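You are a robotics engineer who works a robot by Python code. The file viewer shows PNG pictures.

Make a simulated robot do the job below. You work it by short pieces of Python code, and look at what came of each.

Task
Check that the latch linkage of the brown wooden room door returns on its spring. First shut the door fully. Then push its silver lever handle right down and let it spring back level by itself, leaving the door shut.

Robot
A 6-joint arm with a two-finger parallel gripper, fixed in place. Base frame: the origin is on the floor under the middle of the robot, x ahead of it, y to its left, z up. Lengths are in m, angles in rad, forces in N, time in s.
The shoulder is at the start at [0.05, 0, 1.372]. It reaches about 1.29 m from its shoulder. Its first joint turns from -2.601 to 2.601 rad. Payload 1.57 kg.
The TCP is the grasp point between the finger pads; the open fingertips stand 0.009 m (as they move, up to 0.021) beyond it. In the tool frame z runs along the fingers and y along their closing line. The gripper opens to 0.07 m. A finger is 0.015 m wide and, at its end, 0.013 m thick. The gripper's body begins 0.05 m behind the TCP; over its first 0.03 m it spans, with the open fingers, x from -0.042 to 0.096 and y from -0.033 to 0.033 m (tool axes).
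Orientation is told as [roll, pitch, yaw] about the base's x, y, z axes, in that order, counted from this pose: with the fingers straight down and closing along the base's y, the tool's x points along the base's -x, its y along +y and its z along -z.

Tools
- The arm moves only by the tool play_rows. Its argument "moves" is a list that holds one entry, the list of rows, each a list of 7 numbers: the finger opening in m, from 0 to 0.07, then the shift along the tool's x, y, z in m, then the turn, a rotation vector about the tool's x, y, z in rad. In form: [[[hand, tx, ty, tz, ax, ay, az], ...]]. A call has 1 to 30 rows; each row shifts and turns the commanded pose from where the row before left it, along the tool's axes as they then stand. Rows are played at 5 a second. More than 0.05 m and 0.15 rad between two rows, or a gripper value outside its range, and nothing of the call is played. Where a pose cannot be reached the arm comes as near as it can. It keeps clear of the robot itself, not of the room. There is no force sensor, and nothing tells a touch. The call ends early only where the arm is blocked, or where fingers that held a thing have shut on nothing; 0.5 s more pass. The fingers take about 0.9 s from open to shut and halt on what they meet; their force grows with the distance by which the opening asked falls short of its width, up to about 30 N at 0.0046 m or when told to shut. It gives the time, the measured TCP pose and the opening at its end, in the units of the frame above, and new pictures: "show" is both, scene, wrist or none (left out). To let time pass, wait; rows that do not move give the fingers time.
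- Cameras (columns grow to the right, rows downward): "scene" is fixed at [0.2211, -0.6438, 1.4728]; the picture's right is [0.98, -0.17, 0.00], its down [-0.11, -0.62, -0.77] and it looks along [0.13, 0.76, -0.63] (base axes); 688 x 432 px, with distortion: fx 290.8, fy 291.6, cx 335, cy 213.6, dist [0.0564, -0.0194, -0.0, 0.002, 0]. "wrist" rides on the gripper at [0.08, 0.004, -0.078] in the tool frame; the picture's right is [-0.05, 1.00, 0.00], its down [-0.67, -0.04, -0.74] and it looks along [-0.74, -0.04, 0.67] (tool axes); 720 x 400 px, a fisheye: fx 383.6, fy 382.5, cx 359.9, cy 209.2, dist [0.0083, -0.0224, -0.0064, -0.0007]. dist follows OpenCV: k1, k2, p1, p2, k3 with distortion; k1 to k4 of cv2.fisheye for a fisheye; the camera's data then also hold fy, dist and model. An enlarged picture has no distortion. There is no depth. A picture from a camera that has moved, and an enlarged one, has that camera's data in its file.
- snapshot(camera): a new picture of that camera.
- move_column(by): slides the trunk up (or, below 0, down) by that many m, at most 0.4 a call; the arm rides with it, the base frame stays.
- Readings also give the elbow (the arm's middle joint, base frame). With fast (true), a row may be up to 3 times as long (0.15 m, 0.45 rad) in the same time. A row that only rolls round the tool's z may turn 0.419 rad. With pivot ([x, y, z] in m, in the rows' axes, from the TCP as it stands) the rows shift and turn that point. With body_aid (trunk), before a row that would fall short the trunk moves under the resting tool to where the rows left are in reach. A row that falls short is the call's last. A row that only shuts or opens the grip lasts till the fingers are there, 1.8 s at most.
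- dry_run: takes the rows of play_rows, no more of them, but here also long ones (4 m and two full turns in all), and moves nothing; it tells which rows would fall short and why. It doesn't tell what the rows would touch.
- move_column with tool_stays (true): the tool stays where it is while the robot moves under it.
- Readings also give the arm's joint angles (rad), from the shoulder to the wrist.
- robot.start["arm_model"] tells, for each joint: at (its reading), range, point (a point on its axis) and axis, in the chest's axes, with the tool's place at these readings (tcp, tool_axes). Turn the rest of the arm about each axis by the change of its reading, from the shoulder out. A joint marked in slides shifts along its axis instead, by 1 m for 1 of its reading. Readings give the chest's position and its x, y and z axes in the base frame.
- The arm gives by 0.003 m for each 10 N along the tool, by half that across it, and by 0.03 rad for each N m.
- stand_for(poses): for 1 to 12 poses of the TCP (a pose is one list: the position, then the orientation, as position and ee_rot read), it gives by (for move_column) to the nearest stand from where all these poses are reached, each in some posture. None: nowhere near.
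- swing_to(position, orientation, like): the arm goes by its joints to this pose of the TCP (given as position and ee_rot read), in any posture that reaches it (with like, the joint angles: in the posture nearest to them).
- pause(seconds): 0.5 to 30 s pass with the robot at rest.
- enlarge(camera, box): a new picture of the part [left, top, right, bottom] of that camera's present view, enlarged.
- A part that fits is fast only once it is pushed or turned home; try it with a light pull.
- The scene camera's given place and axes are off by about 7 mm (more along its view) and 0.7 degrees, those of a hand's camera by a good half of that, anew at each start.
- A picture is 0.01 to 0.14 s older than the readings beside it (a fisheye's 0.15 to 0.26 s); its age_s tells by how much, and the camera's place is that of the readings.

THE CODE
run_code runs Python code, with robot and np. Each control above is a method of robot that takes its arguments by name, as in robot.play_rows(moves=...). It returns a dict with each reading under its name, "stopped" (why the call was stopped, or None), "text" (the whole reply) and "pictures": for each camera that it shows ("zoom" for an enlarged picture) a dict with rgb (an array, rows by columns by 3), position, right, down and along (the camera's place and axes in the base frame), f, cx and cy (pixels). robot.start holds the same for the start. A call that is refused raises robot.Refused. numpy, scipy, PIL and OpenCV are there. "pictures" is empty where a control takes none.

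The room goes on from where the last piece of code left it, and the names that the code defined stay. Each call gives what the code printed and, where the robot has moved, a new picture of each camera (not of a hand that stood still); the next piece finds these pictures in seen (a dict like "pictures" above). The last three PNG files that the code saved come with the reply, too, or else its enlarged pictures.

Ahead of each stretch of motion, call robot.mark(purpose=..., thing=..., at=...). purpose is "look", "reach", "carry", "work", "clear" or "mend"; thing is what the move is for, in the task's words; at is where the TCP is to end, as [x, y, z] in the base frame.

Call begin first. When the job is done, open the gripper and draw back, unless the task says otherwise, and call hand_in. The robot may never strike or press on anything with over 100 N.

Request:
begin()

```text
The code runs in /workdir/runs/start0.
t: 0.0
position: [0.241, 0.5418, 1.1873]
ee_rot: [0.001, -0.001, 0.0]
opening: 0.0699
joint angles: [-1.23, 0.0, 0.047, 0.047, 0.0, -1.571, 1.23]
elbow: [0.2057, 0.4466, 1.3739]
trunk travel left (down, up): [-0.867, 0.103]
chest position: [-0.0, 0.0006, 1.3723]
chest axes: [[1.0, 0.0, 0.0], [0.0, 1.0, -0.0001], [0.0, 0.0001, 1.0]]
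at 0 s; pictures: scene, wrist
```

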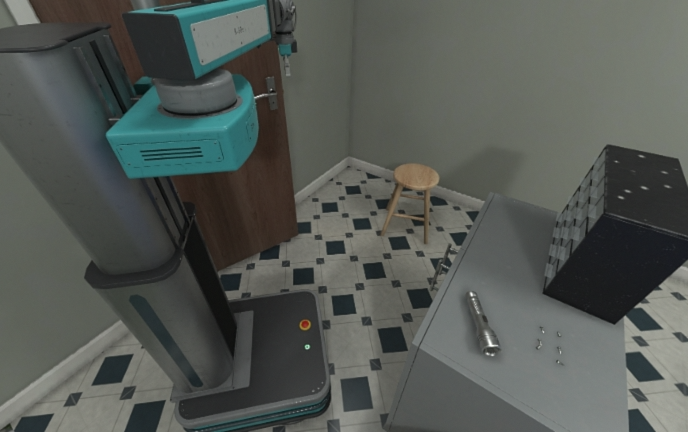

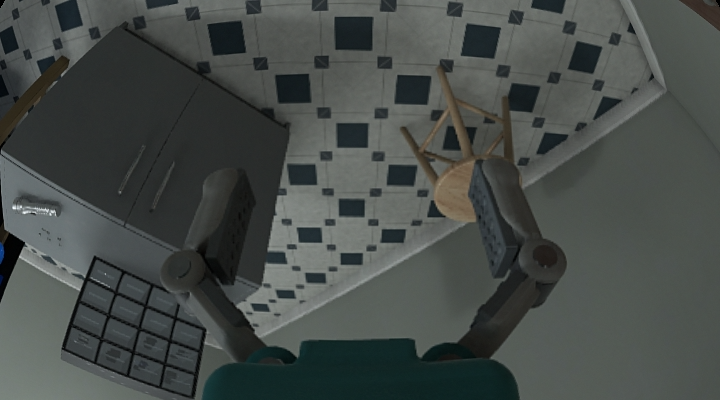

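```python
import json
s=robot.start
for k,v in s.items():
    if k!='pictures': print(k, v)
for k,v in s['pictures'].items():
    print(k,{a:b for a,b in v.items() if a!='rgb'})
from PIL import Image
z=robot.enlarge(camera='scene',box=[215,30,345,150])
print({a:b for a,b in z['pictures']['zoom'].items() if a!='rgb'})
z2=robot.enlarge(camera='scene',box=[160,170,340,300])
z3=robot.enlarge(camera='scene',box=[0,0,200,130])
```

```text
stopped None
text t: 0.0
position: [0.241, 0.5418, 1.1873]
ee_rot: [0.001, -0.001, 0.0]
opening: 0.0699
joint angles: [-1.23, 0.0, 0.047, 0.047, 0.0, -1.571, 1.23]
elbow: [0.2057, 0.4466, 1.3739]
trunk travel left (down, up): [-0.867, 0.103]
chest position: [-0.0, 0.0006, 1.3723]
chest axes: [[1.0, 0.0, 0.0], [0.0, 1.0, -0.0001], [0.0, 0.0001, 1.0]]
t 0.0
position [0.241, 0.5418, 1.1873]
ee_rot [0.001, -0.001, 0.0]
opening 0.0699
joint angles [-1.23, 0.0, 0.047, 0.047, 0.0, -1.571, 1.23]
elbow [0.2057, 0.4466, 1.3739]
trunk travel left (down, up) [-0.867, 0.103]
chest position [-0.0, 0.0006, 1.3723]
chest axes [[1.0, 0.0, 0.0], [0.0, 1.0, -0.0001], [0.0, 0.0001, 1.0]]
arm_model {'at': [-1.23046, 0.0, 0.04677, 0.04677, 0.0, -1.5708, 1.23046], 'range': [[-2.56563, 2.56563], [0.0, 0.0], [0.0, 0.31416], [0.0, 0.31416], [-2.86234, 2.86234], [-2.00713, 2.00713], [-3.00197, 3.00197]], 'point': [[0.05, -0.0001, -0.1098], [0.05, -0.0001, 0.0002], [0.1858, 0.3833, 0.0002], [0.2081, 0.4462, 0.0002], [0.2081, 0.4462, 0.0002], [0.2415, 0.5404, 0.0002], [0.2415, 0.5404, -0.0648]], 'axis': [[0.0, 0.0001, -1.0], [0.0, 0.0, 0.0], [0.3338, 0.9426, 0.0001], [0.3338, 0.9426, 0.0001], [0.3338, 0.9426, 0.0001], [0.9426, -0.3338, 0.0], [0.0, 0.0001, -1.0]], 'slides': [False, False, True, True, False, False, False], 'tcp': [0.2415, 0.5404, -0.1859], 'tool_axes': [[-1.0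, 0.0, 0.0], [0.0, 1.0, 0.0001], [0.0, 0.0001, -1.0]]}
scene {'position': array([ 0.2211, -0.6438,  1.4728]), 'right': array([ 0.9848, -0.1739,  0.    ]), 'down': array([-0.1104, -0.6249, -0.7729]), 'along': array([ 0.1344,  0.7611, -0.6346]), 'f': 290.8, 'cx': 335.0, 'cy': 213.6, 'fy': 291.6, 'dist': array([ 0.0564, -0.0194, -0.    ,  0.002 ,  0.    ]), 'model': 'radial', 'age_s': 0.071}
wrist {'position': array([0.1603, 0.5448, 1.2625]), 'right': array([ 0.0541,  0.9986, -0.0011]), 'down': array([ 0.6653, -0.0353,  0.7458]), 'along': array([ 0.7446, -0.0411, -0.6662]), 'f': 383.6, 'cx': 359.9, 'cy': 209.2, 'fy': 382.5, 'dist': array([ 0.0083, -0.0224, -0.0064, -0.0007]), 'model': 'fisheye', 'age_s': 0.233}
{'position': array([ 0.2211, -0.6438,  1.4728]), 'right': array([ 0.9848, -0.1739,  0.    ]), 'down': array([-0.1104, -0.6249, -0.7729]), 'along': array([ 0.1344,  0.7611, -0.6346]), 'f': 1077.9, 'cx': 546.0, 'cy': 666.1, 'age_s': 0.071}
at 0 s; pictures: 002_zoom.png, 003_zoom.png, 004_zoom.png
```

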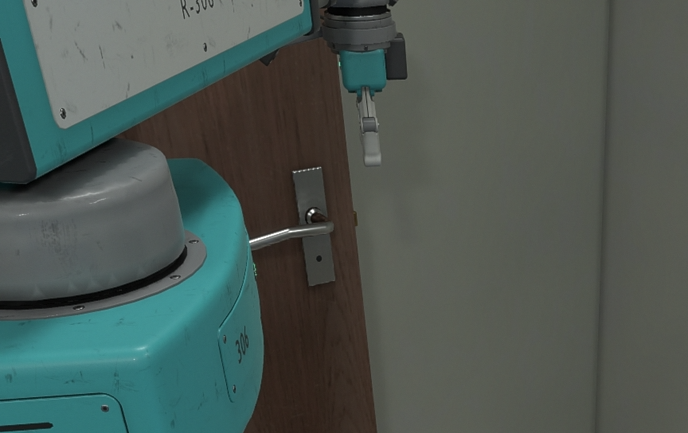

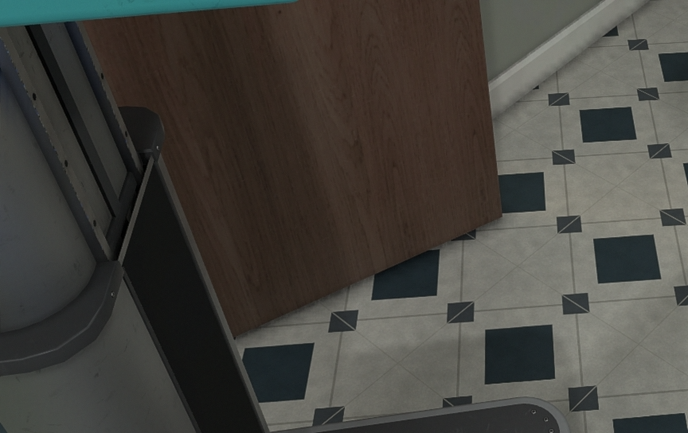

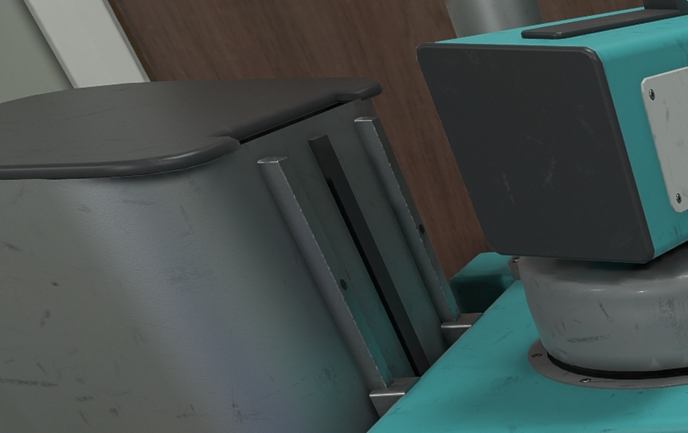

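```python
import cv2
def ray(p,u,v):
    if 'dist' in p and p.get('model')=='fisheye':
        K=np.array([[p['f'],0,p['cx']],[0,p['fy'],p['cy']],[0,0,1]])
        n=cv2.fisheye.undistortPoints(np.array([[[u,v]]],float),K,np.array(p['dist'],float).reshape(4,1))[0,0]
    elif 'dist' in p:
        K=np.array([[p['f'],0,p['cx']],[0,p['fy'],p['cy']],[0,0,1]])
        n=cv2.undistortPoints(np.array([[[u,v]]],float),K,np.array(p['dist'],float))[0,0]
    else:
        n=[(u-p['cx'])/p['f'],(v-p['cy'])/p.get('fy',p['f'])]
    d=n[0]*np.array(p['right'])+n[1]*np.array(p['down'])+np.array(p['along'])
    return np.array(p['position'],float),d/np.linalg.norm(d)
def onz(p,u,v,z=0):
    o,d=ray(p,u,v); return o+d*(z-o[2])/d[2]
def proj(p,X):
    r=np.array(X,float)-p['position']; c=np.array([r@p['right'],r@p['down'],r@p['along']])
    if 'dist' in p:
        K=np.array([[p['f'],0,p['cx']],[0,p['fy'],p['cy']],[0,0,1]])
        if p['model']=='fisheye':
            return cv2.fisheye.projectPoints(c.reshape(1,1,3),np.zeros(3),np.zeros(3),K,np.array(p['dist'],float))[0].ravel()
        return cv2.projectPoints(c.reshape(1,1,3),np.zeros(3),np.zeros(3),K,np.array(p['dist'],float))[0].ravel()
    return np.array([p['f']*c[0]/c[2]+p['cx'],p['f']*c[1]/c[2]+p['cy']])
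np.set_printoptions(precision=4,suppress=True)
S=s['pictures']['scene']; Z1=z['pictures']['zoom'];Z2=z2['pictures']['zoom'];Z3=z3['pictures']['zoom']
for uv in [(501,215),(370,274),(235,337)]:
    print('door',onz(Z2,*uv,0.008))
for uv in [(495,119),(640,8)]:
    print('skirt',onz(Z2,*uv))
for uv in [(349,165),(298,206),(125,333),(0,430)]:
    print('skirt',onz(S,*uv))
Image.fromarray(S['rgb']).resize((1376,864),Image.LANCZOS).save('s.png')
z4=robot.enlarge(camera='scene',box=[245,65,305,120]);Z4=z4['pictures']['zoom']
Image.fromarray(Z4['rgb']).save('z4.png')
z5=robot.enlarge(camera='scene',box=[0,280,200,432]);Z5=z5['pictures']['zoom']
Image.fromarray(Z5['rgb']).save('z5.png')
```

```text
door [0.2239 0.925  0.008 ]
door [-0.0528  0.7967  0.008 ]
door [-0.3026  0.6749  0.008 ]
skirt [0.2358 1.2795 0.    ]
skirt [0.6838 1.7283 0.    ]
skirt [0.8033 1.8497 0.    ]
skirt [0.2499 1.2725 0.    ]
skirt [-0.7224  0.3468  0.    ]
skirt [-1.0729 -0.0156  0.    ]
at 0 s; pictures: s.png, z4.png, z5.png
```

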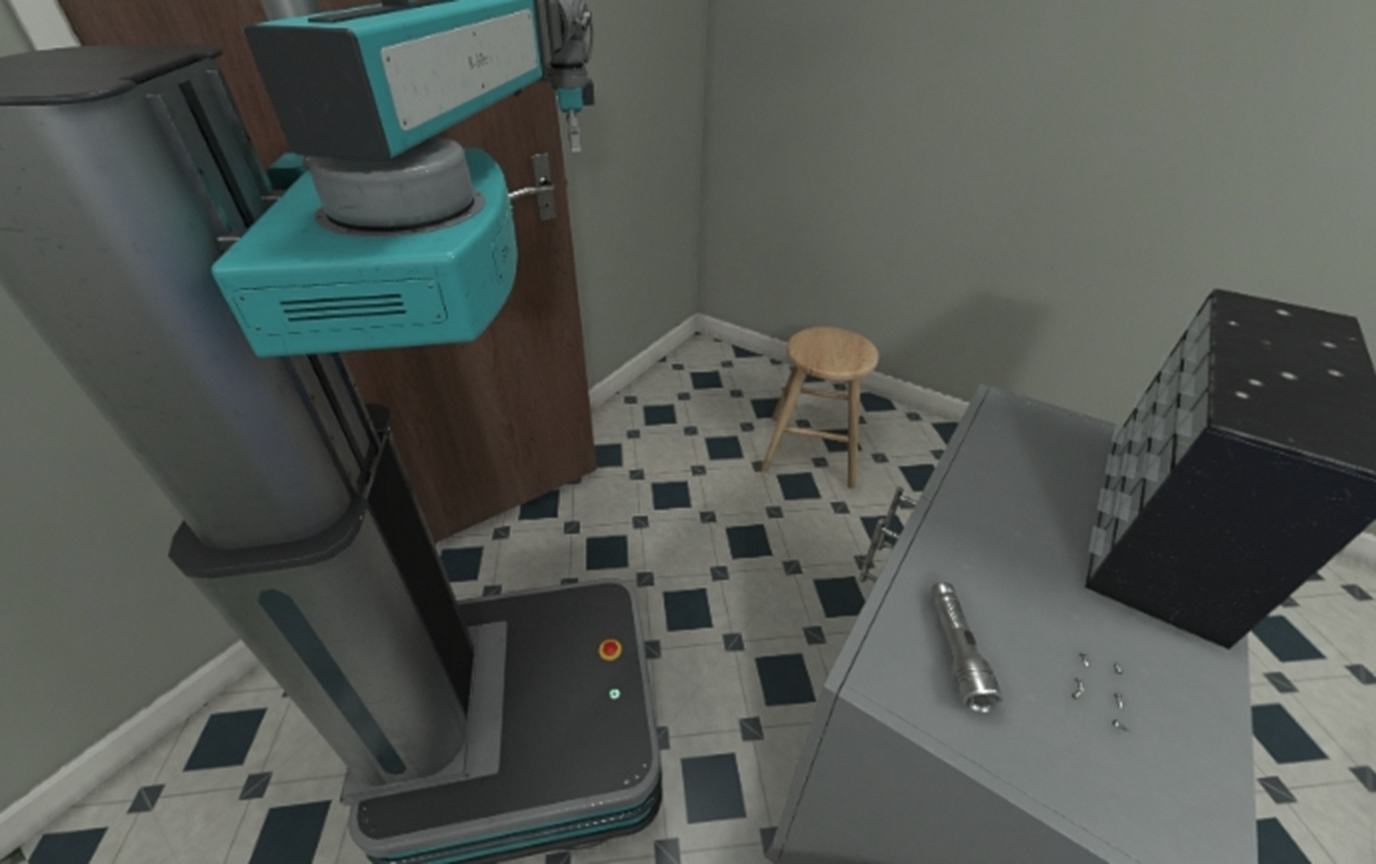

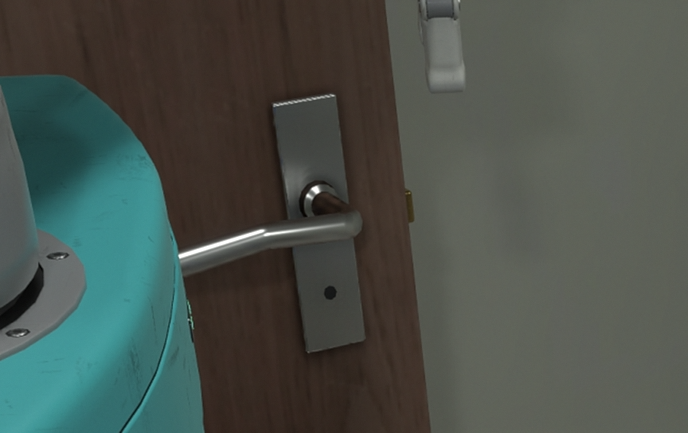

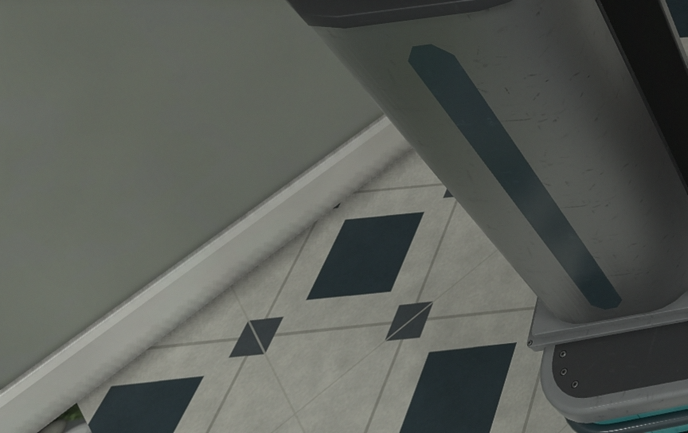

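```python
def onplane(p,u,v,P0,n):
    o,d=ray(p,u,v); return o+d*((np.array(P0)-o)@n)/(d@n)
E=np.array([0.2239,0.925,0]); a=np.arctan2(0.925-0.6749,0.2239+0.3026); print(np.degrees(a))
ud=np.array([np.cos(a),np.sin(a),0]); nd=np.array([np.sin(a),-np.cos(a),0])
for nm,uv in [('plate tl',(272,103)),('tr',(335,94)),('bl',(306,353)),('br',(365,341)),('rose',(318,199)),('edge',(385,0)),('edge',(431,432)),('latch',(409,206))]:
    print(nm,onplane(Z4,*uv,E,nd))
for off in [0.045,0.055,0.065]:
  for nm,uv in [('knee',(350,222)),('bend',(265,238)),('end',(182,263))]:
    print(off,nm,onplane(Z4,*uv,E+nd*off,nd))
for uv in [(103,0),(150,80)]:
    print('hinge',onplane(Z3,*uv,E,nd))
print(proj(Z4,s['position']),proj(Z1,s['position']))
print(proj(Z4,np.array(s['position'])+[0,-0.045,-0.009]),proj(Z4,np.array(s['position'])+[0,0.04,-0.009]))
z6=robot.enlarge(camera='scene',box=[0,0,70,44]);Z6=z6['pictures']['zoom']
z7=robot.enlarge(camera='scene',box=[230,0,340,85]);Z7=z7['pictures']['zoom']
z8=robot.enlarge(camera='wrist',box=[540,0,720,130]);Z8=z8['pictures']['zoom']
```

```text
25.408827980354797
plate tl [0.1552 0.8923 1.0782]
tr [0.1927 0.9102 1.077 ]
bl [0.1545 0.892  0.9273]
br [0.1923 0.91   0.9263]
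rose [0.1745 0.9016 1.0188]
edge [0.2291 0.9274 1.1243]
edge [0.2284 0.9271 0.8563]
latch [0.2301 0.9279 1.0038]
0.045 knee [0.1931 0.8606 1.0164]
0.045 bend [0.1423 0.8364 1.0171]
0.045 end [0.0936 0.8133 1.0126]
0.055 knee [0.1933 0.8496 1.0197]
0.055 bend [0.1429 0.8256 1.0205]
0.055 end [0.0946 0.8027 1.016 ]
0.065 knee [0.1935 0.8386 1.023 ]
0.065 bend [0.1435 0.8148 1.0238]
0.065 end [0.0955 0.792  1.0194]
hinge [-0.4882  0.5867  1.398 ]
hinge [-0.4854  0.5881  1.3369]
[421.0955  51.8756] [360.8496 147.6827]
[427.5709  99.1675] [419.5392  50.517 ]
at 0 s; pictures: 007_zoom.png, 008_zoom.png, 009_zoom.png
```

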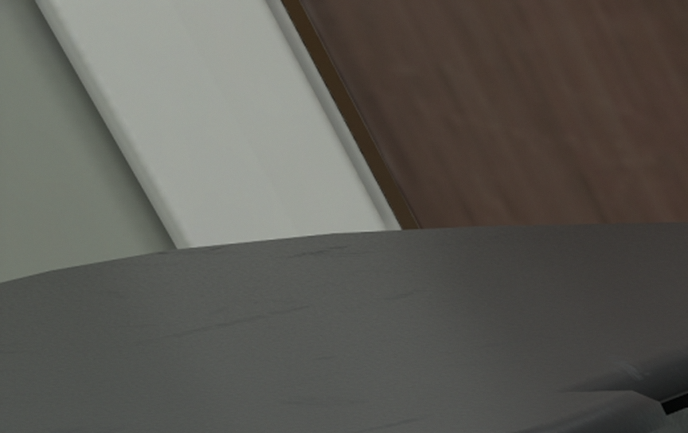

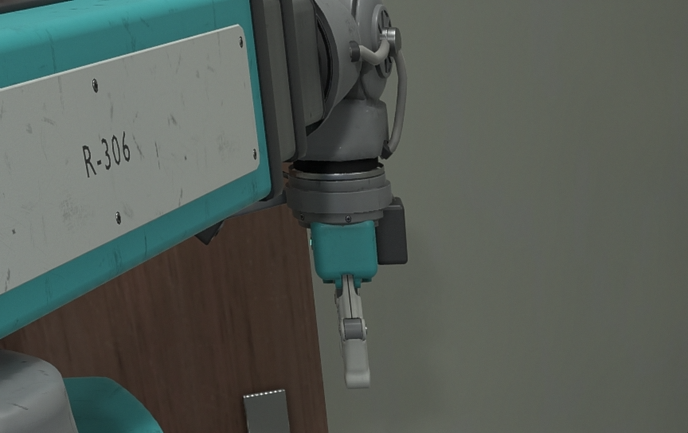

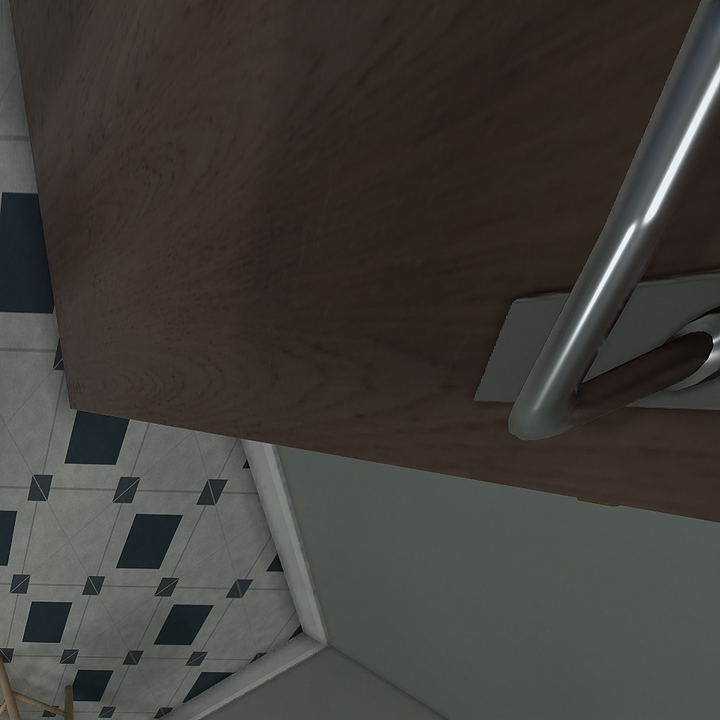

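```python
print({a:b for a,b in Z8.items() if a!='rgb'}, Z8['rgb'].shape)
print({a:b for a,b in Z4.items() if a!='rgb'})
def tri(*rs):
    A=np.zeros((3,3));b=np.zeros(3)
    for o,d in rs:
        M=np.eye(3)-np.outer(d,d);A+=M;b+=M@o
    X=np.linalg.solve(A,b)
    return X,[round(float(np.linalg.norm(np.cross(X-o,d))),4) for o,d in rs]
print('foot',onz(Z8,71,408,0.008),onz(Z8,11,0,0.008), tri(ray(Z8,71,408),ray(Z2,501,215)))
print('skirt',onz(Z8,243,440),onz(Z8,302,630))
print('bl',tri(ray(Z8,514,298),ray(Z4,306,353)))
print('br',tri(ray(Z8,474,401),ray(Z4,365,341)))
print('knee',tri(ray(Z8,540,415),ray(Z4,350,222)))
print('bend',tri(ray(Z8,635,220),ray(Z4,265,238)))
print('latch',tri(ray(Z8,600,502),ray(Z4,409,206)))
z9=robot.enlarge(camera='wrist',box=[640,0,720,60]);Z9=z9['pictures']['zoom']
print({a:b for a,b in Z9.items() if a!='rgb'})
```

```text
{'position': array([0.1603, 0.5448, 1.2625]), 'right': array([ 0.0541,  0.9986, -0.0011]), 'down': array([ 0.6653, -0.0353,  0.7458]), 'along': array([ 0.7446, -0.0411, -0.6662]), 'f': 375.6, 'cx': -85.6, 'cy': 805.3, 'age_s': 0.233} (720, 720, 3)
{'position': array([ 0.2211, -0.6438,  1.4728]), 'right': array([ 0.9848, -0.1739,  0.    ]), 'down': array([-0.1104, -0.6249, -0.7729]), 'along': array([ 0.1344,  0.7611, -0.6346]), 'f': 2342.7, 'cx': 823.5, 'cy': 1178.6, 'age_s': 0.071}
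foot [0.215  0.9004 0.008 ] [-0.2096  0.7062  0.008 ] (array([0.2187, 0.8922, 0.0381]), [0.0051, 0.0051])
skirt [0.2916 1.3307 0.    ] [0.7694 1.7954 0.    ]
bl (array([0.1518, 0.8517, 0.9415]), [0.0044, 0.0044])
br (array([0.1887, 0.8726, 0.9387]), [0.0044, 0.0044])
knee (array([0.1888, 0.8144, 1.0293]), [0.0053, 0.0053])
bend (array([0.1408, 0.787 , 1.0326]), [0.0042, 0.0042])
latch (array([0.2261, 0.9116, 1.007 ]), [0.0042, 0.0042])
{'position': array([0.1603, 0.5448, 1.2625]), 'right': array([ 0.0541,  0.9986, -0.0011]), 'down': array([ 0.6653, -0.0353,  0.7458]), 'along': array([ 0.7446, -0.0411, -0.6662]), 'f': 443.0, 'cx': -230.1, 'cy': 949.8, 'age_s': 0.233}
at 0 s; pictures: 010_zoom.png
```

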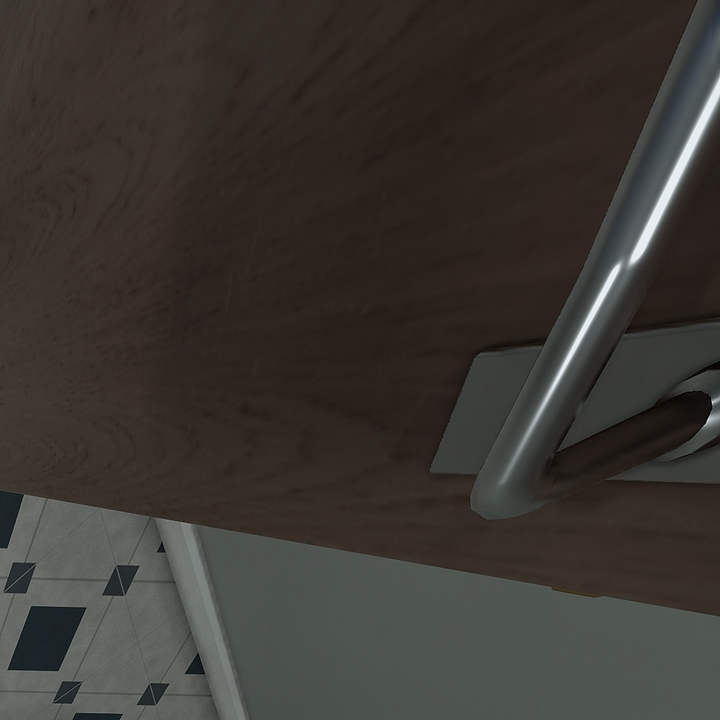

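```python
from scipy.spatial.transform import Rotation as Rot, Slerp
R0=np.diag([-1.,1,-1])
def Rof(e): return Rot.from_euler('xyz',e).as_matrix()@R0
def eof(R): return Rot.from_matrix(R@R0.T).as_euler('xyz')
def axes(a): return np.array([np.cos(a),np.sin(a),0]),np.array([np.sin(a),-np.cos(a),0])
UP=np.array([0,0,1.])
def Rdoor(a):
    u,n=axes(a); zt=-n; xt=UP; return np.column_stack([xt,np.cross(zt,xt),zt])
def rows_for(p,R,poses):
    out=[]
    for (q,Q,h) in poses:
        out.append([float(h)]+list(map(float,R.T@(q-p)))+list(map(float,Rot.from_matrix(R.T@Q).as_rotvec())))
        p,R=q,Q
    return out
def lim(rows):
    r=np.array(rows); return len(r),np.linalg.norm(r[:,1:4],axis=1).max(),np.linalg.norm(r[:,4:],axis=1).max()
cp=np.array([0.2415,0.541,1.1864]); cR=R0.copy()
a0=np.radians(25); u,n=axes(a0)
H=np.array([0.215,0.90,0])-0.78*u; print(H)
goal=H+0.625*u+0.09*n+UP*1.105; Rg=Rdoor(a0); print(goal,eof(Rg),Rot.from_matrix(cR.T@Rg).magnitude())
def ease(N,k=3):
    w=np.array([min(1,(i+1)/(k),(N-i)/(k)) for i in range(N)],float); return np.cumsum(w)/w.sum()
sl=Slerp([0,1],Rot.from_matrix([cR,Rg]))
N=20
poses=[(cp+(goal-cp)*t,sl(min(t,1)).as_matrix(),max(0,0.07*(1-t*1.4))) for t in ease(N)]
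rows=rows_for(cp,cR,poses); print(lim(rows))
print(robot.dry_run(moves=[rows])['text'])
for q,Q,h in poses[::2]:
    w=q-0.186*Q[:,2]; print(q,w,np.hypot(w[0]-0.05,w[1]),(q-H)@n)
ac=np.radians(45);u1,n1=axes(ac)
print(robot.stand_for(poses=[list(goal)+list(eof(Rg)),list(H+0.625*u1+0.02*n1+UP*1.105)+list(eof(Rdoor(ac))),list(H+0.625*u1+0.06*n1+UP*0.94)+list(eof(Rdoor(ac)))]))
```

```text
[-0.4919  0.5704  0.    ]
solution.py:74: UserWarning: Gimbal lock detected. Setting third angle to zero since it is not possible to uniquely determine all angles.
[0.1126 0.7529 1.105 ] [1.1345 1.5708 0.    ] 1.8636555327498416
(20, np.float64(0.01450466547064592), np.float64(0.10353641848610254))
would fall short: row 2, 3, 4, 5, 6, 7, 8, 9, 10, 11, 12, 13, 14, 15, 16, 17, 18, 19, 20 (row 2: the arm can't take that pose from this posture; short by 0.01 m and 0.07 rad; no clear posture reaches the last pose from here; with body_aid the robot looks for a place from which the rows are in reach)
[0.2391 0.5449 1.1849] [0.2439 0.5418 1.3708] 0.5754816889106172 0.33199788171409544
[0.2272 0.5645 1.1774] [0.2547 0.5451 1.3603] 0.5822195056605067 0.30916789287314295
[0.2128 0.5881 1.1683] [0.2649 0.5471 1.3421] 0.5878410499965846 0.2817719062640001
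[0.1985 0.6116 1.1593] [0.2712 0.5482 1.3183] 0.5911165091978617 0.25437591965485723
[0.1842 0.6352 1.1502] [0.2725 0.5491 1.2895] 0.5925128509073967 0.2269799330457144
[0.1699 0.6587 1.1412] [0.2683 0.551  1.2565] 0.5926592786796905 0.19958394643657143
[0.1555 0.6823 1.1321] [0.2581 0.5546 1.2203] 0.5923992831286594 0.1721879598274286
[0.1412 0.7058 1.1231] [0.2418 0.561  1.1822] 0.5928220929589093 0.14479197321828569
[0.1269 0.7294 1.114 ] [0.2193 0.5707 1.1433] 0.5952504955795612 0.11739598660914291
[0.1149 0.749  1.1065] [0.1962 0.5818 1.1113] 0.5998710451736567 0.0945659977681904
{'stopped': None, 'text': 'by: None', 'by': None, 'pictures': {}}
at 0 s; pictures: scene, wrist
```

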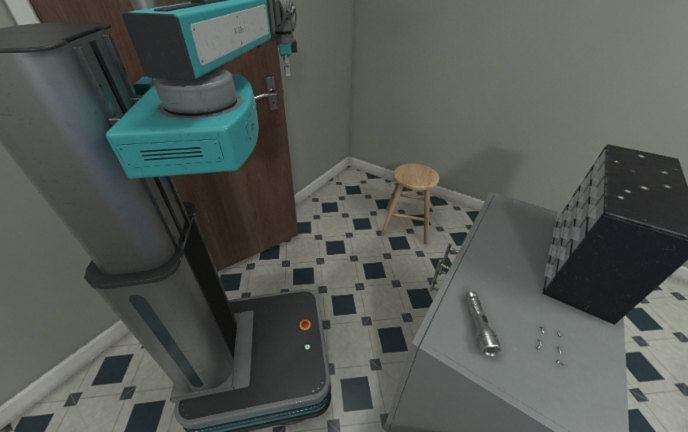

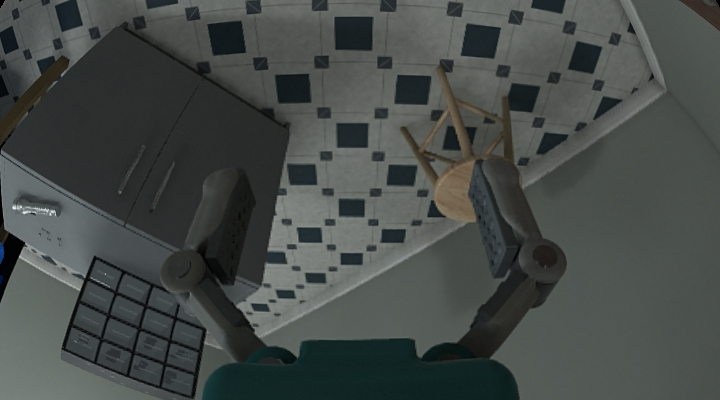

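```python
def dr(rows,**k):
    try: 
        r=robot.dry_run(moves=[rows],**k); return r['text']
    except Exception as e: return 'ERR '+str(e)
for nm,rw in [('down',[[0.07,0,0,0.01,0,0,0]]*25),('up',[[0.07,0,0,-0.01,0,0,0]]*25),('y',[[0.07,0,0.02,0,0,0,0]]*25),('x',[[0.07,0.02,0,0,0,0,0]]*20),('rx',[[0.07,0,0,0,-0.1,0,0]]*16),('ry',[[0.07,0,0,0,0,0.1,0]]*16),('rz',[[0.07,0,0,0,0,0,0.1]]*16),('rz-',[[0.07,0,0,0,0,0,-0.1]]*16)]:
    print(nm,dr(rw))
print(robot.dry_run(moves=[[[0.07,0,0,0.01,0,0,0]]*3]))
print(np.array(rows[:3]))
print([x for x in dir(robot) if not x.startswith('_')])
```

```text
down would fall short: row 1, 2, 3, 4, 5, 6, 7, 8, 9, 10, 11, 12, 13, 14, 15, 16, 17, 18, 19, 20, 21, 22, 23, 24, 25 (row 1: the arm can't take that pose from this posture; short by 0.01 m and 0.0 rad; the last pose is in reach with the trunk moved by -0.25 m; with body_aid the robot looks for a place from which the rows are in reach)
up would fall short: row 1, 2, 3, 4, 5, 6, 7, 8, 9, 10, 11, 12, 13, 14, 15, 16, 17, 18, 19, 20, 21, 22, 23, 24, 25 (row 1: the arm can't take that pose from this posture; short by 0.01 m and 0.0 rad; no clear posture reaches the last pose from here; with body_aid the robot looks for a place from which the rows are in reach)
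y every row is in reach
x would fall short: row 15, 16, 17, 18, 19, 20 (row 15: the arm would meet the robot's body; short by 0.014 m and 0.0 rad; no clear posture reaches the last pose from here; with body_aid the robot looks for a place from which the rows are in reach)
rx would fall short: row 2, 3, 4, 5, 6, 7, 8, 9, 10, 11, 12, 13, 14, 15, 16 (row 2: the arm can't take that pose from this posture; short by 0.002 m and 0.052 rad; no clear posture reaches the last pose from here; with body_aid the robot looks for a place from which the rows are in reach)
ry would fall short: row 2, 3, 4, 5, 6, 7, 8, 9, 10, 11, 12, 13, 14, 15, 16 (row 2: the arm can't take that pose from this posture; short by 0.002 m and 0.052 rad; no clear posture reaches the last pose from here; with body_aid the robot looks for a place from which the rows are in reach)
rz every row is in reach
rz- every row is in reach
{'stopped': None, 'text': "would fall short: row 1, 2, 3 (row 1: the arm can't take that pose from this posture; short by 0.01 m and 0.0 rad; no clear posture reaches the last pose from here; with body_aid the robot looks for a place from which the rows are in reach)", 'would fall short': "row 1, 2, 3 (row 1: the arm can't take that pose from this posture; short by 0.01 m and 0.0 rad; no clear posture reaches the last pose from here; with body_aid the robot looks for a place from which the rows are in reach)", 'pictures': {}}
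[[ 0.0682  0.0024  0.0039  0.0015 -0.0163  0.0256  0.0163]
 [ 0.0646  0.0048  0.0077  0.0033 -0.0327  0.0513  0.0327]
 [ 0.0591  0.0073  0.0112  0.0056 -0.049   0.0769  0.049 ]]
['Refused', 'start']
at 0 s; pictures: scene, wrist
```

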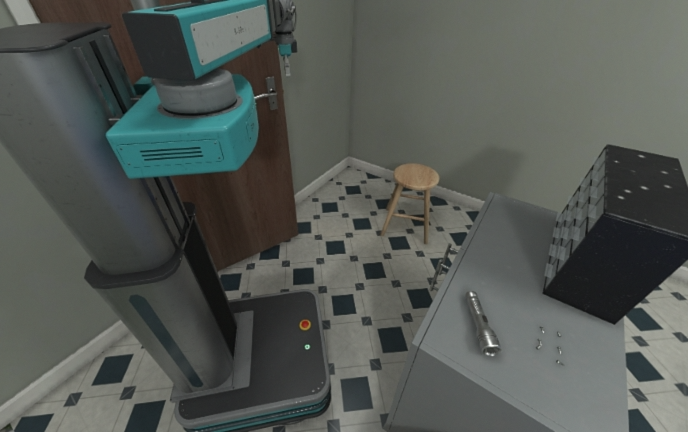

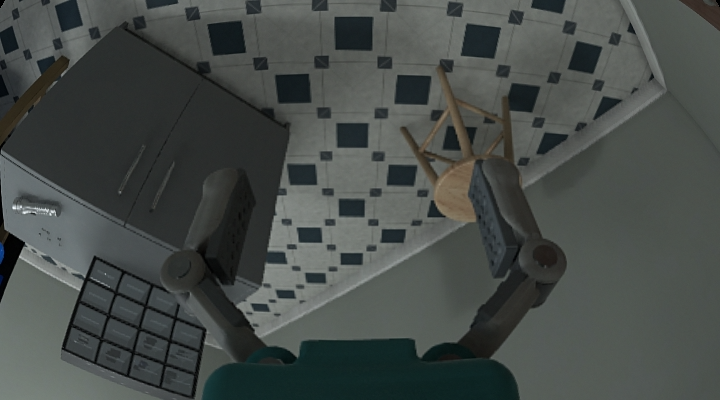

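```python
LW=0.1861
def Rtool(a,pitch):  # pitch>0: fingers rise
    u,n=axes(a); zt=-n*np.cos(pitch)+UP*np.sin(pitch); xt=UP*np.cos(pitch)+n*np.sin(pitch); return np.column_stack([xt,np.cross(zt,xt),zt])
PIT=np.radians(7)
cp=np.array([0.2415,0.541,1.1864]); cR=R0.copy()
w0=cp-LW*cR[:,2]
u,n=axes(a0)
Rg=Rtool(a0,PIT); goal=H+0.64*u+0.085*n; goal[2]=w0[2]+LW*np.sin(PIT); wg=goal-LW*Rg[:,2]
sl=Slerp([0,1],Rot.from_matrix([cR,Rg]))
poses=[]
for t in ease(16):
    Q=sl(min(t,1)).as_matrix(); poses.append((w0+(wg-w0)*t+LW*Q[:,2],Q,max(0,0.07*(1-t*1.5)) if 0.07*(1-t*1.5)>0.014 else 0))
rows=rows_for(cp,cR,poses); print(lim(rows)); print(dr(rows))
for q,Q,h in poses: print(q,round((q-H)@n,3),round(h,3))
# and on through the shutting of the door
more=[]
for a in np.radians(np.linspace(26,46,11)):
    uu,nn=axes(a); q=H+0.64*uu+0.02*nn; q[2]=goal[2]; more.append((q,Rtool(a,PIT),0))
print(dr(rows_for(cp,cR,poses+more)))
```

```text
(16, np.float64(0.028071478638688745), np.float64(0.13968575063854005))
every row is in reach
[0.234  0.5466 1.1866] 0.328 0.068
[0.2193 0.5581 1.1879] 0.312 0.063
[0.1983 0.5762 1.1923] 0.286 0.055
[0.1787 0.5949 1.1995] 0.261 0.048
[0.161  0.614  1.2095] 0.236 0.04
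[0.1454 0.6331 1.2219] 0.212 0.032
[0.1321 0.652  1.2367] 0.19 0.025
[0.1214 0.6704 1.2534] 0.168 0.018
[0.1133 0.688  1.2717] 0.149 0
[0.1081 0.7046 1.2914] 0.132 0
[0.1058 0.7198 1.3119] 0.117 0
[0.1063 0.7335 1.333 ] 0.105 0
[0.1096 0.7455 1.3542] 0.095 0
[0.1156 0.7557 1.375 ] 0.089 0
[0.121  0.7613 1.3886] 0.086 0
[0.124  0.7638 1.3952] 0.085 0
every row is in reach
at 0 s; pictures: scene, wrist
```

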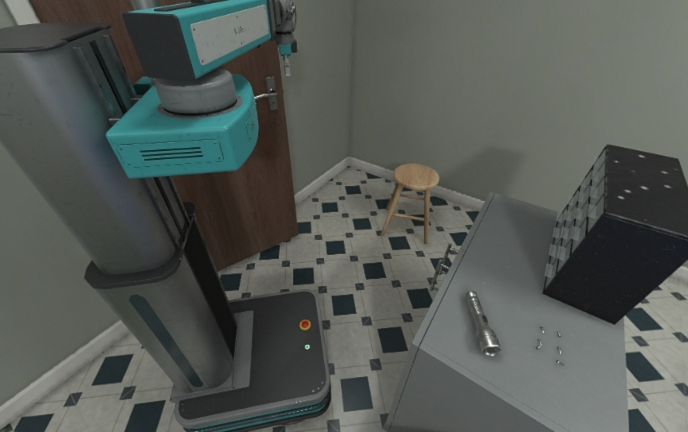

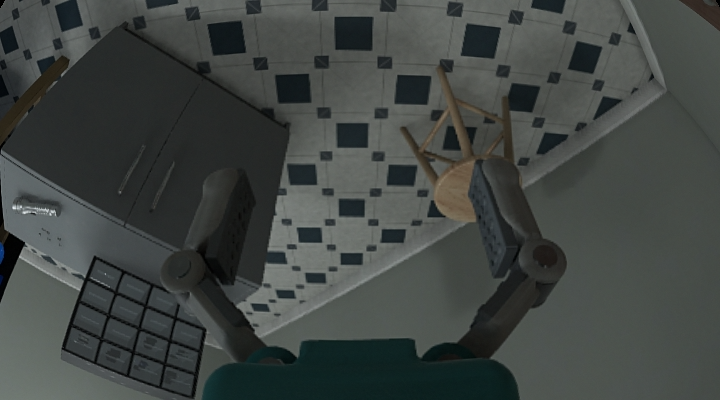

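```python
robot.mark(purpose='reach',thing='brown wooden room door',at=[float(goal[0]),float(goal[1]),1.11])
r=robot.play_rows(moves=[rows]); print(r['text'])
cp,cR=poses[-1][0].copy(),poses[-1][1].copy()
def err(r):
    d=np.array(r['position'])-cp; e=Rot.from_matrix(cR.T@Rof(r['ee_rot'])).as_rotvec()
    print('pos',np.array(r['position']),'err(tool)',cR.T@d,'rot',e,'stopped',r['stopped'])
err(r)
```

```text
t: 3.7
position: [0.123, 0.7635, 1.3933]
ee_rot: [-3.127, 1.452, 2.023]
opening: 0.0
joint angles: [-1.321, 0.0, 0.068, 0.068, 1.759, -0.696, 1.428]
elbow: [0.1764, 0.4999, 1.3697]
joints allow a turn about the tool's z of: [1.571, -4.363]
trunk travel left (down, up): [-0.867, 0.103]
chest position: [-0.0, 0.0006, 1.3719]
chest axes: [[1.0, 0.0, 0.0], [0.0, 1.0, -0.0001], [0.0, 0.0001, 1.0]]
pos [0.123  0.7635 1.3933] err(tool) [-0.0019 -0.0011 -0.0001] rot [ 0.0012 -0.0034  0.0019] stopped None
at 4 s; pictures: scene, wrist
```

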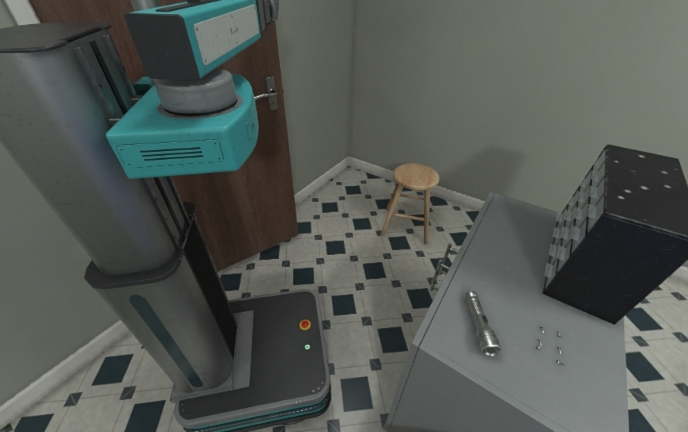

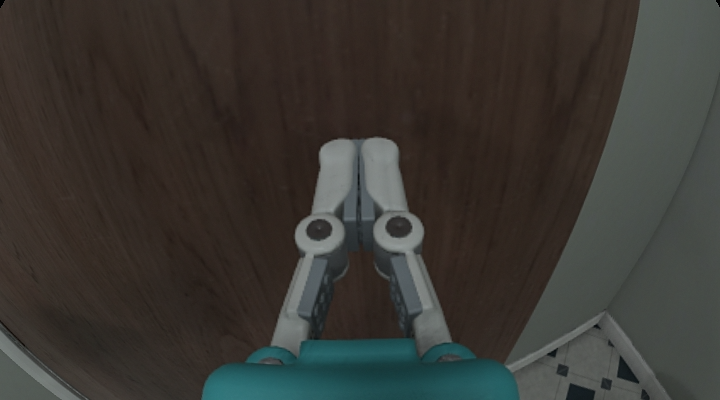

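```python
W1=seen['wrist']
W1z=robot.enlarge(camera='wrist',box=[400,100,720,400])['pictures']['zoom']
W1l=robot.enlarge(camera='wrist',box=[0,200,200,400])['pictures']['zoom']
for uv in [(638,5),(590,190),(510,355)]:
    print(onplane(W1,*uv,H,n))
r=robot.move_column(by=-0.28); cp[2]-=0.28; print(r['text']); err(r)
```

```text
[0.2182 0.9015 1.4445]
[0.2186 0.9017 1.3217]
[0.2166 0.9008 1.0993]
t: 7.3
position: [0.1241, 0.7627, 1.1153]
ee_rot: [-3.136, 1.453, 2.015]
opening: 0.0
joint angles: [-1.321, 0.0, 0.068, 0.068, 1.756, -0.696, 1.429]
elbow: [0.1766, 0.4978, 1.0893]
trunk travel left (down, up): [-0.587, 0.383]
chest position: [0.0016, 0.0004, 1.0916]
chest axes: [[1.0, 0.0, 0.0], [0.0, 1.0, -0.0001], [0.0, 0.0001, 1.0]]
pos [0.1241 0.7627 1.1153] err(tool) [ 0.0002 -0.0004 -0.001 ] rot [ 0.0022 -0.0044  0.0009] stopped None
at 7 s; pictures: scene, wrist, 029_zoom.png, 030_zoom.png
```

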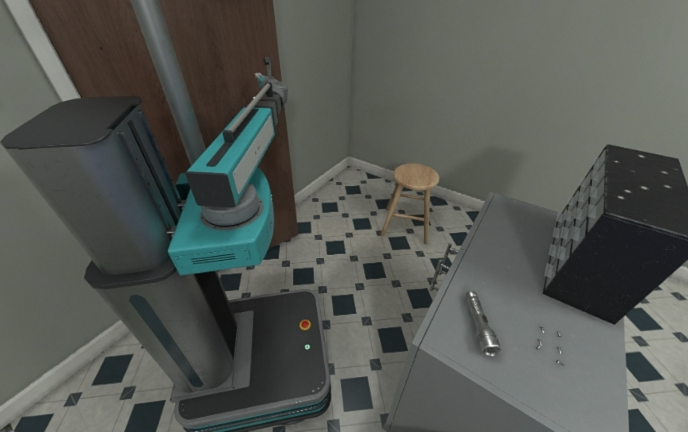

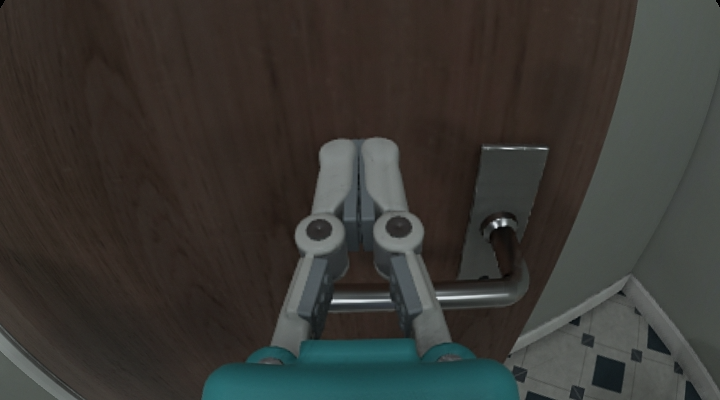

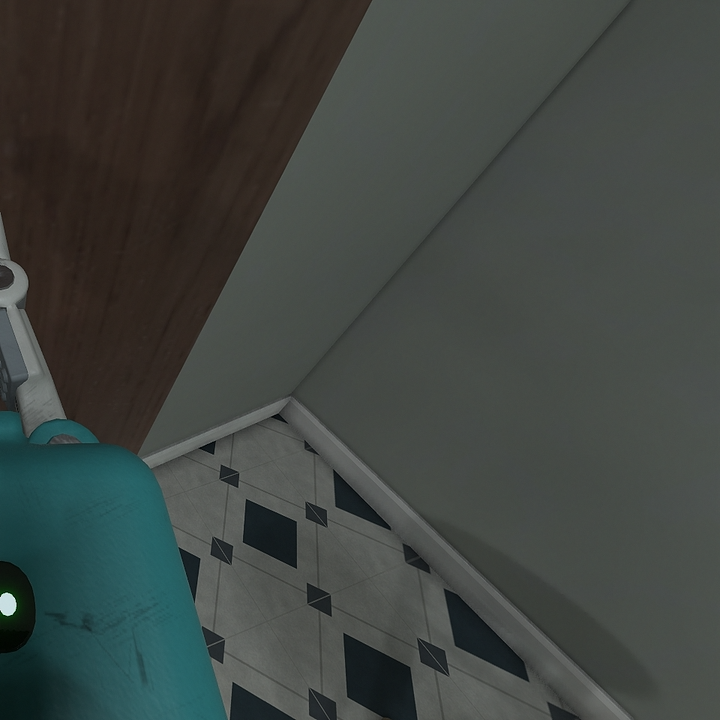

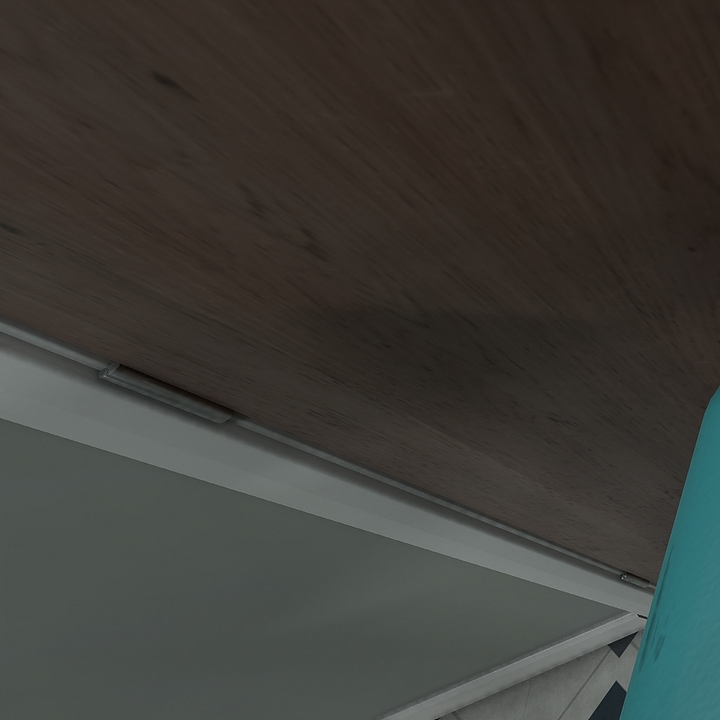

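```python
W2=seen['wrist'];S2=seen['scene']
W2z=robot.enlarge(camera='wrist',box=[270,110,570,360])['pictures']['zoom']
W2l=robot.enlarge(camera='wrist',box=[0,200,200,400])['pictures']['zoom']
S2z=robot.enlarge(camera='scene',box=[225,50,315,120])['pictures']['zoom']
```

```text
at 7 s; pictures: 033_zoom.png, 034_zoom.png, 035_zoom.png
```

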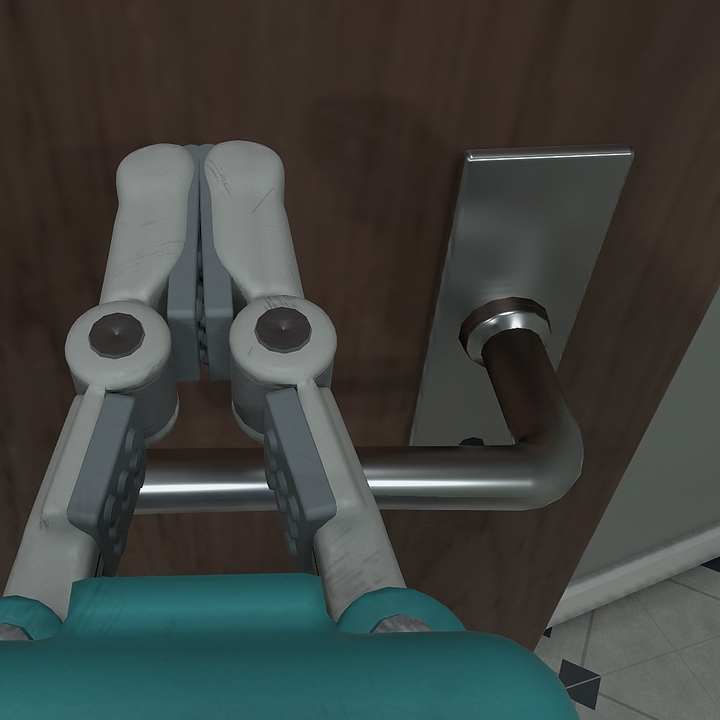

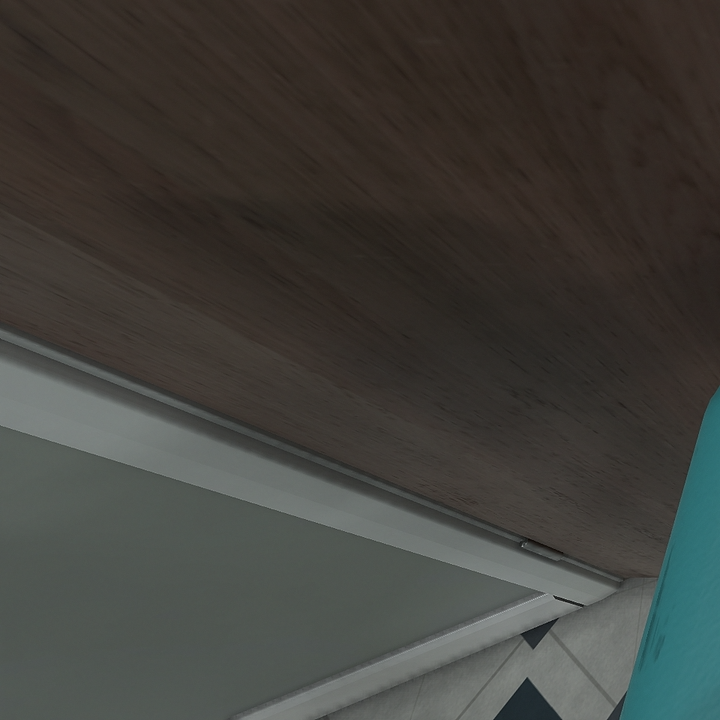

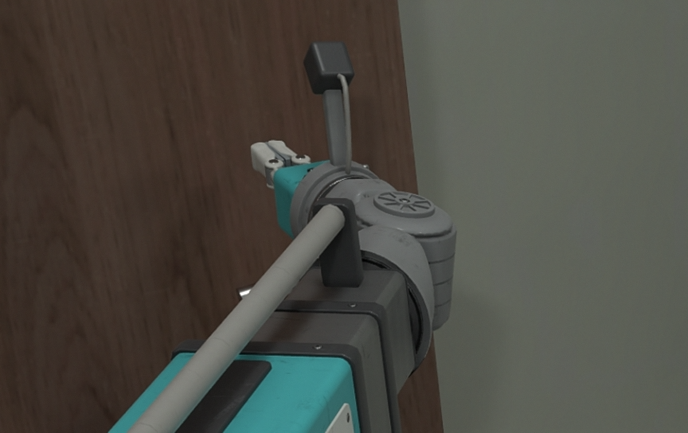

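```python
from scipy.optimize import least_squares
W0=s['pictures']['wrist']
tiles=[(Z8,'w',[(40,488),(125,490),(211,492),(20,583),(94,583),(169,583),(68,657),(133,655)]),
(Z2,'s',[(568,224),(563,157),(558,99),(659,151),(647,94),(673,216),(575,303),(460,312),(343,321),(583,398)]),
(Z5,'s',[(256,337),(410,321)]),
(W0,'w',[(321,62),(386,62),(260,64),(325,112),(382,113),(325,156),(378,156),(326,190),(374,191)]),
(W1z,'w',[(229,476),(316,514),(222,551),(319,599),(432,656),(213,643),(322,705)])]
for p,k,l in tiles:
    print(k,[tuple(np.round(onz(p,*uv)[:2],3).tolist()) for uv in l])
```

```text
w [(0.356, 0.859), (0.372, 1.08), (0.388, 1.306), (0.577, 0.842), (0.589, 1.066), (0.602, 1.293), (0.822, 1.046), (0.827, 1.27)]
s [(0.365, 0.88), (0.382, 1.106), (0.398, 1.334), (0.609, 1.088), (0.624, 1.316), (0.594, 0.865), (0.349, 0.654), (0.123, 0.67), (-0.103, 0.687), (0.333, 0.427)]
s [(-0.831, 0.058), (-0.603, 0.04)]
w [(0.771, 0.371), (0.784, 0.603), (0.756, 0.146), (0.991, 0.361), (1.009, 0.584), (1.219, 0.335), (1.232, 0.563), (1.428, 0.315), (1.446, 0.54)]
w [(0.624, 1.543), (0.85, 1.527), (0.61, 1.315), (0.834, 1.301), (1.057, 1.284), (0.594, 1.094), (0.817, 1.08)]
at 7 s; pictures: none, as the robot has not moved
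```

```python
def corr(p,c):
    M=np.column_stack([p['right'],p['down'],p['along']]); M2=M@Rot.from_rotvec(c[3:]).as_matrix()
    q=dict(p); q['position']=p['position']+M@c[:3]; q['right'],q['down'],q['along']=M2.T; return q
def grid(g,i,j):
    c,s_=np.cos(g[2]),np.sin(g[2]); return np.array([g[0]+g[3]*(c*i-s_*j),g[1]+g[3]*(s_*i+c*j),0])
g0=np.array([0.36,0.87,-0.068,0.226])
T=[]
for p,k,l in tiles:
    for uv in l:
        X=onz(p,*uv)[:2]-g0[:2]; c,s_=np.cos(g0[2]),np.sin(g0[2])
        T.append((p,k,uv,round((c*X[0]+s_*X[1])/g0[3]),round((-s_*X[0]+c*X[1])/g0[3])))
pts={'tl':[(W2z,'w',(466,157)),(Z4,'s',(273,105))],
'tr':[(W2z,'w',(633,153)),(Z4,'s',(335,96))],
'bl':[(Z8,'w',(514,298)),(Z4,'s',(306,353))],
'br':[(Z8,'w',(474,401)),(Z4,'s',(365,341))],
'rose':[(W2z,'w',(511,345)),(Z4,'s',(320,202)),(Z8,'w',(695,357))],
'key':[(W2z,'w',(471,446)),(Z4,'s',(330,293))],
'knee':[(W2z,'w',(550,475)),(Z4,'s',(349,224)),(Z8,'w',(543,410))],
'latch':[(Z8,'w',(600,502)),(Z4,'s',(409,206))],
'foot':[(Z8,'w',(71,408)),(Z2,'s',(501,215))],
'hinge':[(W1l,'w',(623,577)),(W2l,'w',(524,545))],
'corner':[(Z8,'w',(327,645)),(W1z,'w',(291,397)),(W2,'w',(631,274.5))],
}
names=list(pts)
X0=np.concatenate([tri(*[ray(p,*uv) for p,k,uv in pts[nm]])[0] for nm in names])
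def angres(p,uv,X,sig=1.5):
    o,d=ray(p,*uv); v=X-o; L=np.linalg.norm(v); return np.cross(d,v/L)/np.hypot(sig/p['f']*(d@p['along'] if 'dist' not in p else 1),0.0007/L)
def res(x):
    C={'s':x[:6],'w':x[6:12]}; g=x[12:16]; P=x[16:].reshape(-1,3); R=[]
    R.append(x[:3]/0.007);R.append(x[3:6]/0.009);R.append(x[6:9]/0.003);R.append(x[9:12]/0.005)
    for p,k,uv,i,j in T: R.append(angres(corr(p,C[k]),uv,grid(g,i,j)))
    for nm,X in zip(names,P):
        for p,k,uv in pts[nm]: R.append(angres(corr(p,C[k]),uv,X,4 if nm in('knee','rose','latch') else 1.5))
    R.append([(P[names.index('foot')][2]-0.009)/0.004])
    return np.concatenate(R)
sol=least_squares(res,np.concatenate([np.zeros(12),g0,X0]),loss='soft_l1')
x=sol.x; print(sol.cost,x[:6],x[6:12],x[12:16]); CS,CW=x[:6],x[6:12]
P=dict(zip(names,x[16:].reshape(-1,3)))
for nm in names: print(nm,P[nm],'u,n',round((P[nm]-H)@u,4),round((P[nm]-H)@n,4))
print('door foot',[onz(corr(Z2,CS),*uv,0.009) for uv in [(501,215),(370,274),(235,337)]],[onz(corr(Z8,CW),*uv,0.009) for uv in [(71,408),(11,0)]],onz(corr(W2l,CW),622,579,0.009))
sk=[onz(corr(Z2,CS),*uv) for uv in [(495,119),(640,8)]]+[onz(corr(Z5,CS),*uv) for uv in [(412,151),(150,348),(75,403)]]+[onz(corr(W2l,CW),*uv) for uv in [(583,606),(330,718)]]+[onz(corr(Z8,CW),*uv) for uv in [(243,440),(302,630)]]
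sk=np.array(sk);print(sk,(sk[:,1]-sk[:,0]),np.polyfit(sk[:,0],sk[:,1],1))
print('tip',onz(corr(S2z,CS),239,294,P['knee'][2]))
```

```text
18.599794923078974 [-0.0149  0.0001 -0.0027 -0.0032  0.0051 -0.0028] [ 0.0013 -0.0048 -0.0004 -0.0089  0.0063  0.0052] [ 0.3608  0.8699 -0.074   0.2261]
tl [0.1466 0.8626 1.0797] u,n 0.7022 0.005
tr [0.1827 0.88   1.0784] u,n 0.7423 0.0044
bl [0.1463 0.8636 0.932 ] u,n 0.7023 0.004
br [0.1839 0.8836 0.9303] u,n 0.7448 0.0017
rose [0.1679 0.8628 1.024 ] u,n 0.7216 0.0139
key [0.1654 0.8715 0.9657] u,n 0.723 0.0049
knee [0.183  0.8242 1.0213] u,n 0.719 0.0552
latch [0.2212 0.9205 1.0012] u,n 0.7943 -0.0159
foot [0.2207 0.9115 0.0097] u,n 0.7901 -0.008
hinge [-0.4942  0.5701  0.2813] u,n -0.0022 -0.0007
corner [0.7805 1.8195 0.1066] u,n 1.6811 -0.5943
door foot [array([0.2191, 0.9134, 0.009 ]), array([-0.0566,  0.7853,  0.009 ]), array([-0.3054,  0.664 ,  0.009 ])] [array([0.2227, 0.9111, 0.009 ]), array([-0.1996,  0.7158,  0.009 ])] [-0.4902  0.5722  0.009 ]
[[ 0.2317  1.2659  0.    ]
 [ 0.6789  1.7124  0.    ]
 [-0.7016  0.3385  0.    ]
 [-0.9854  0.0628  0.    ]
 [-1.0518  0.0013  0.    ]
 [-0.5261  0.519   0.    ]
 [-0.7689  0.2672  0.    ]
 [ 0.2994  1.3444  0.    ]
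 [ 0.7821  1.8192  0.    ]] [1.0342 1.0334 1.0401 1.0481 1.0531 1.0451 1.036  1.045  1.0371] [0.994 1.04 ]
tip [0.0809 0.7793 1.0213]
at 7 s; pictures: none, as the robot has not moved
```

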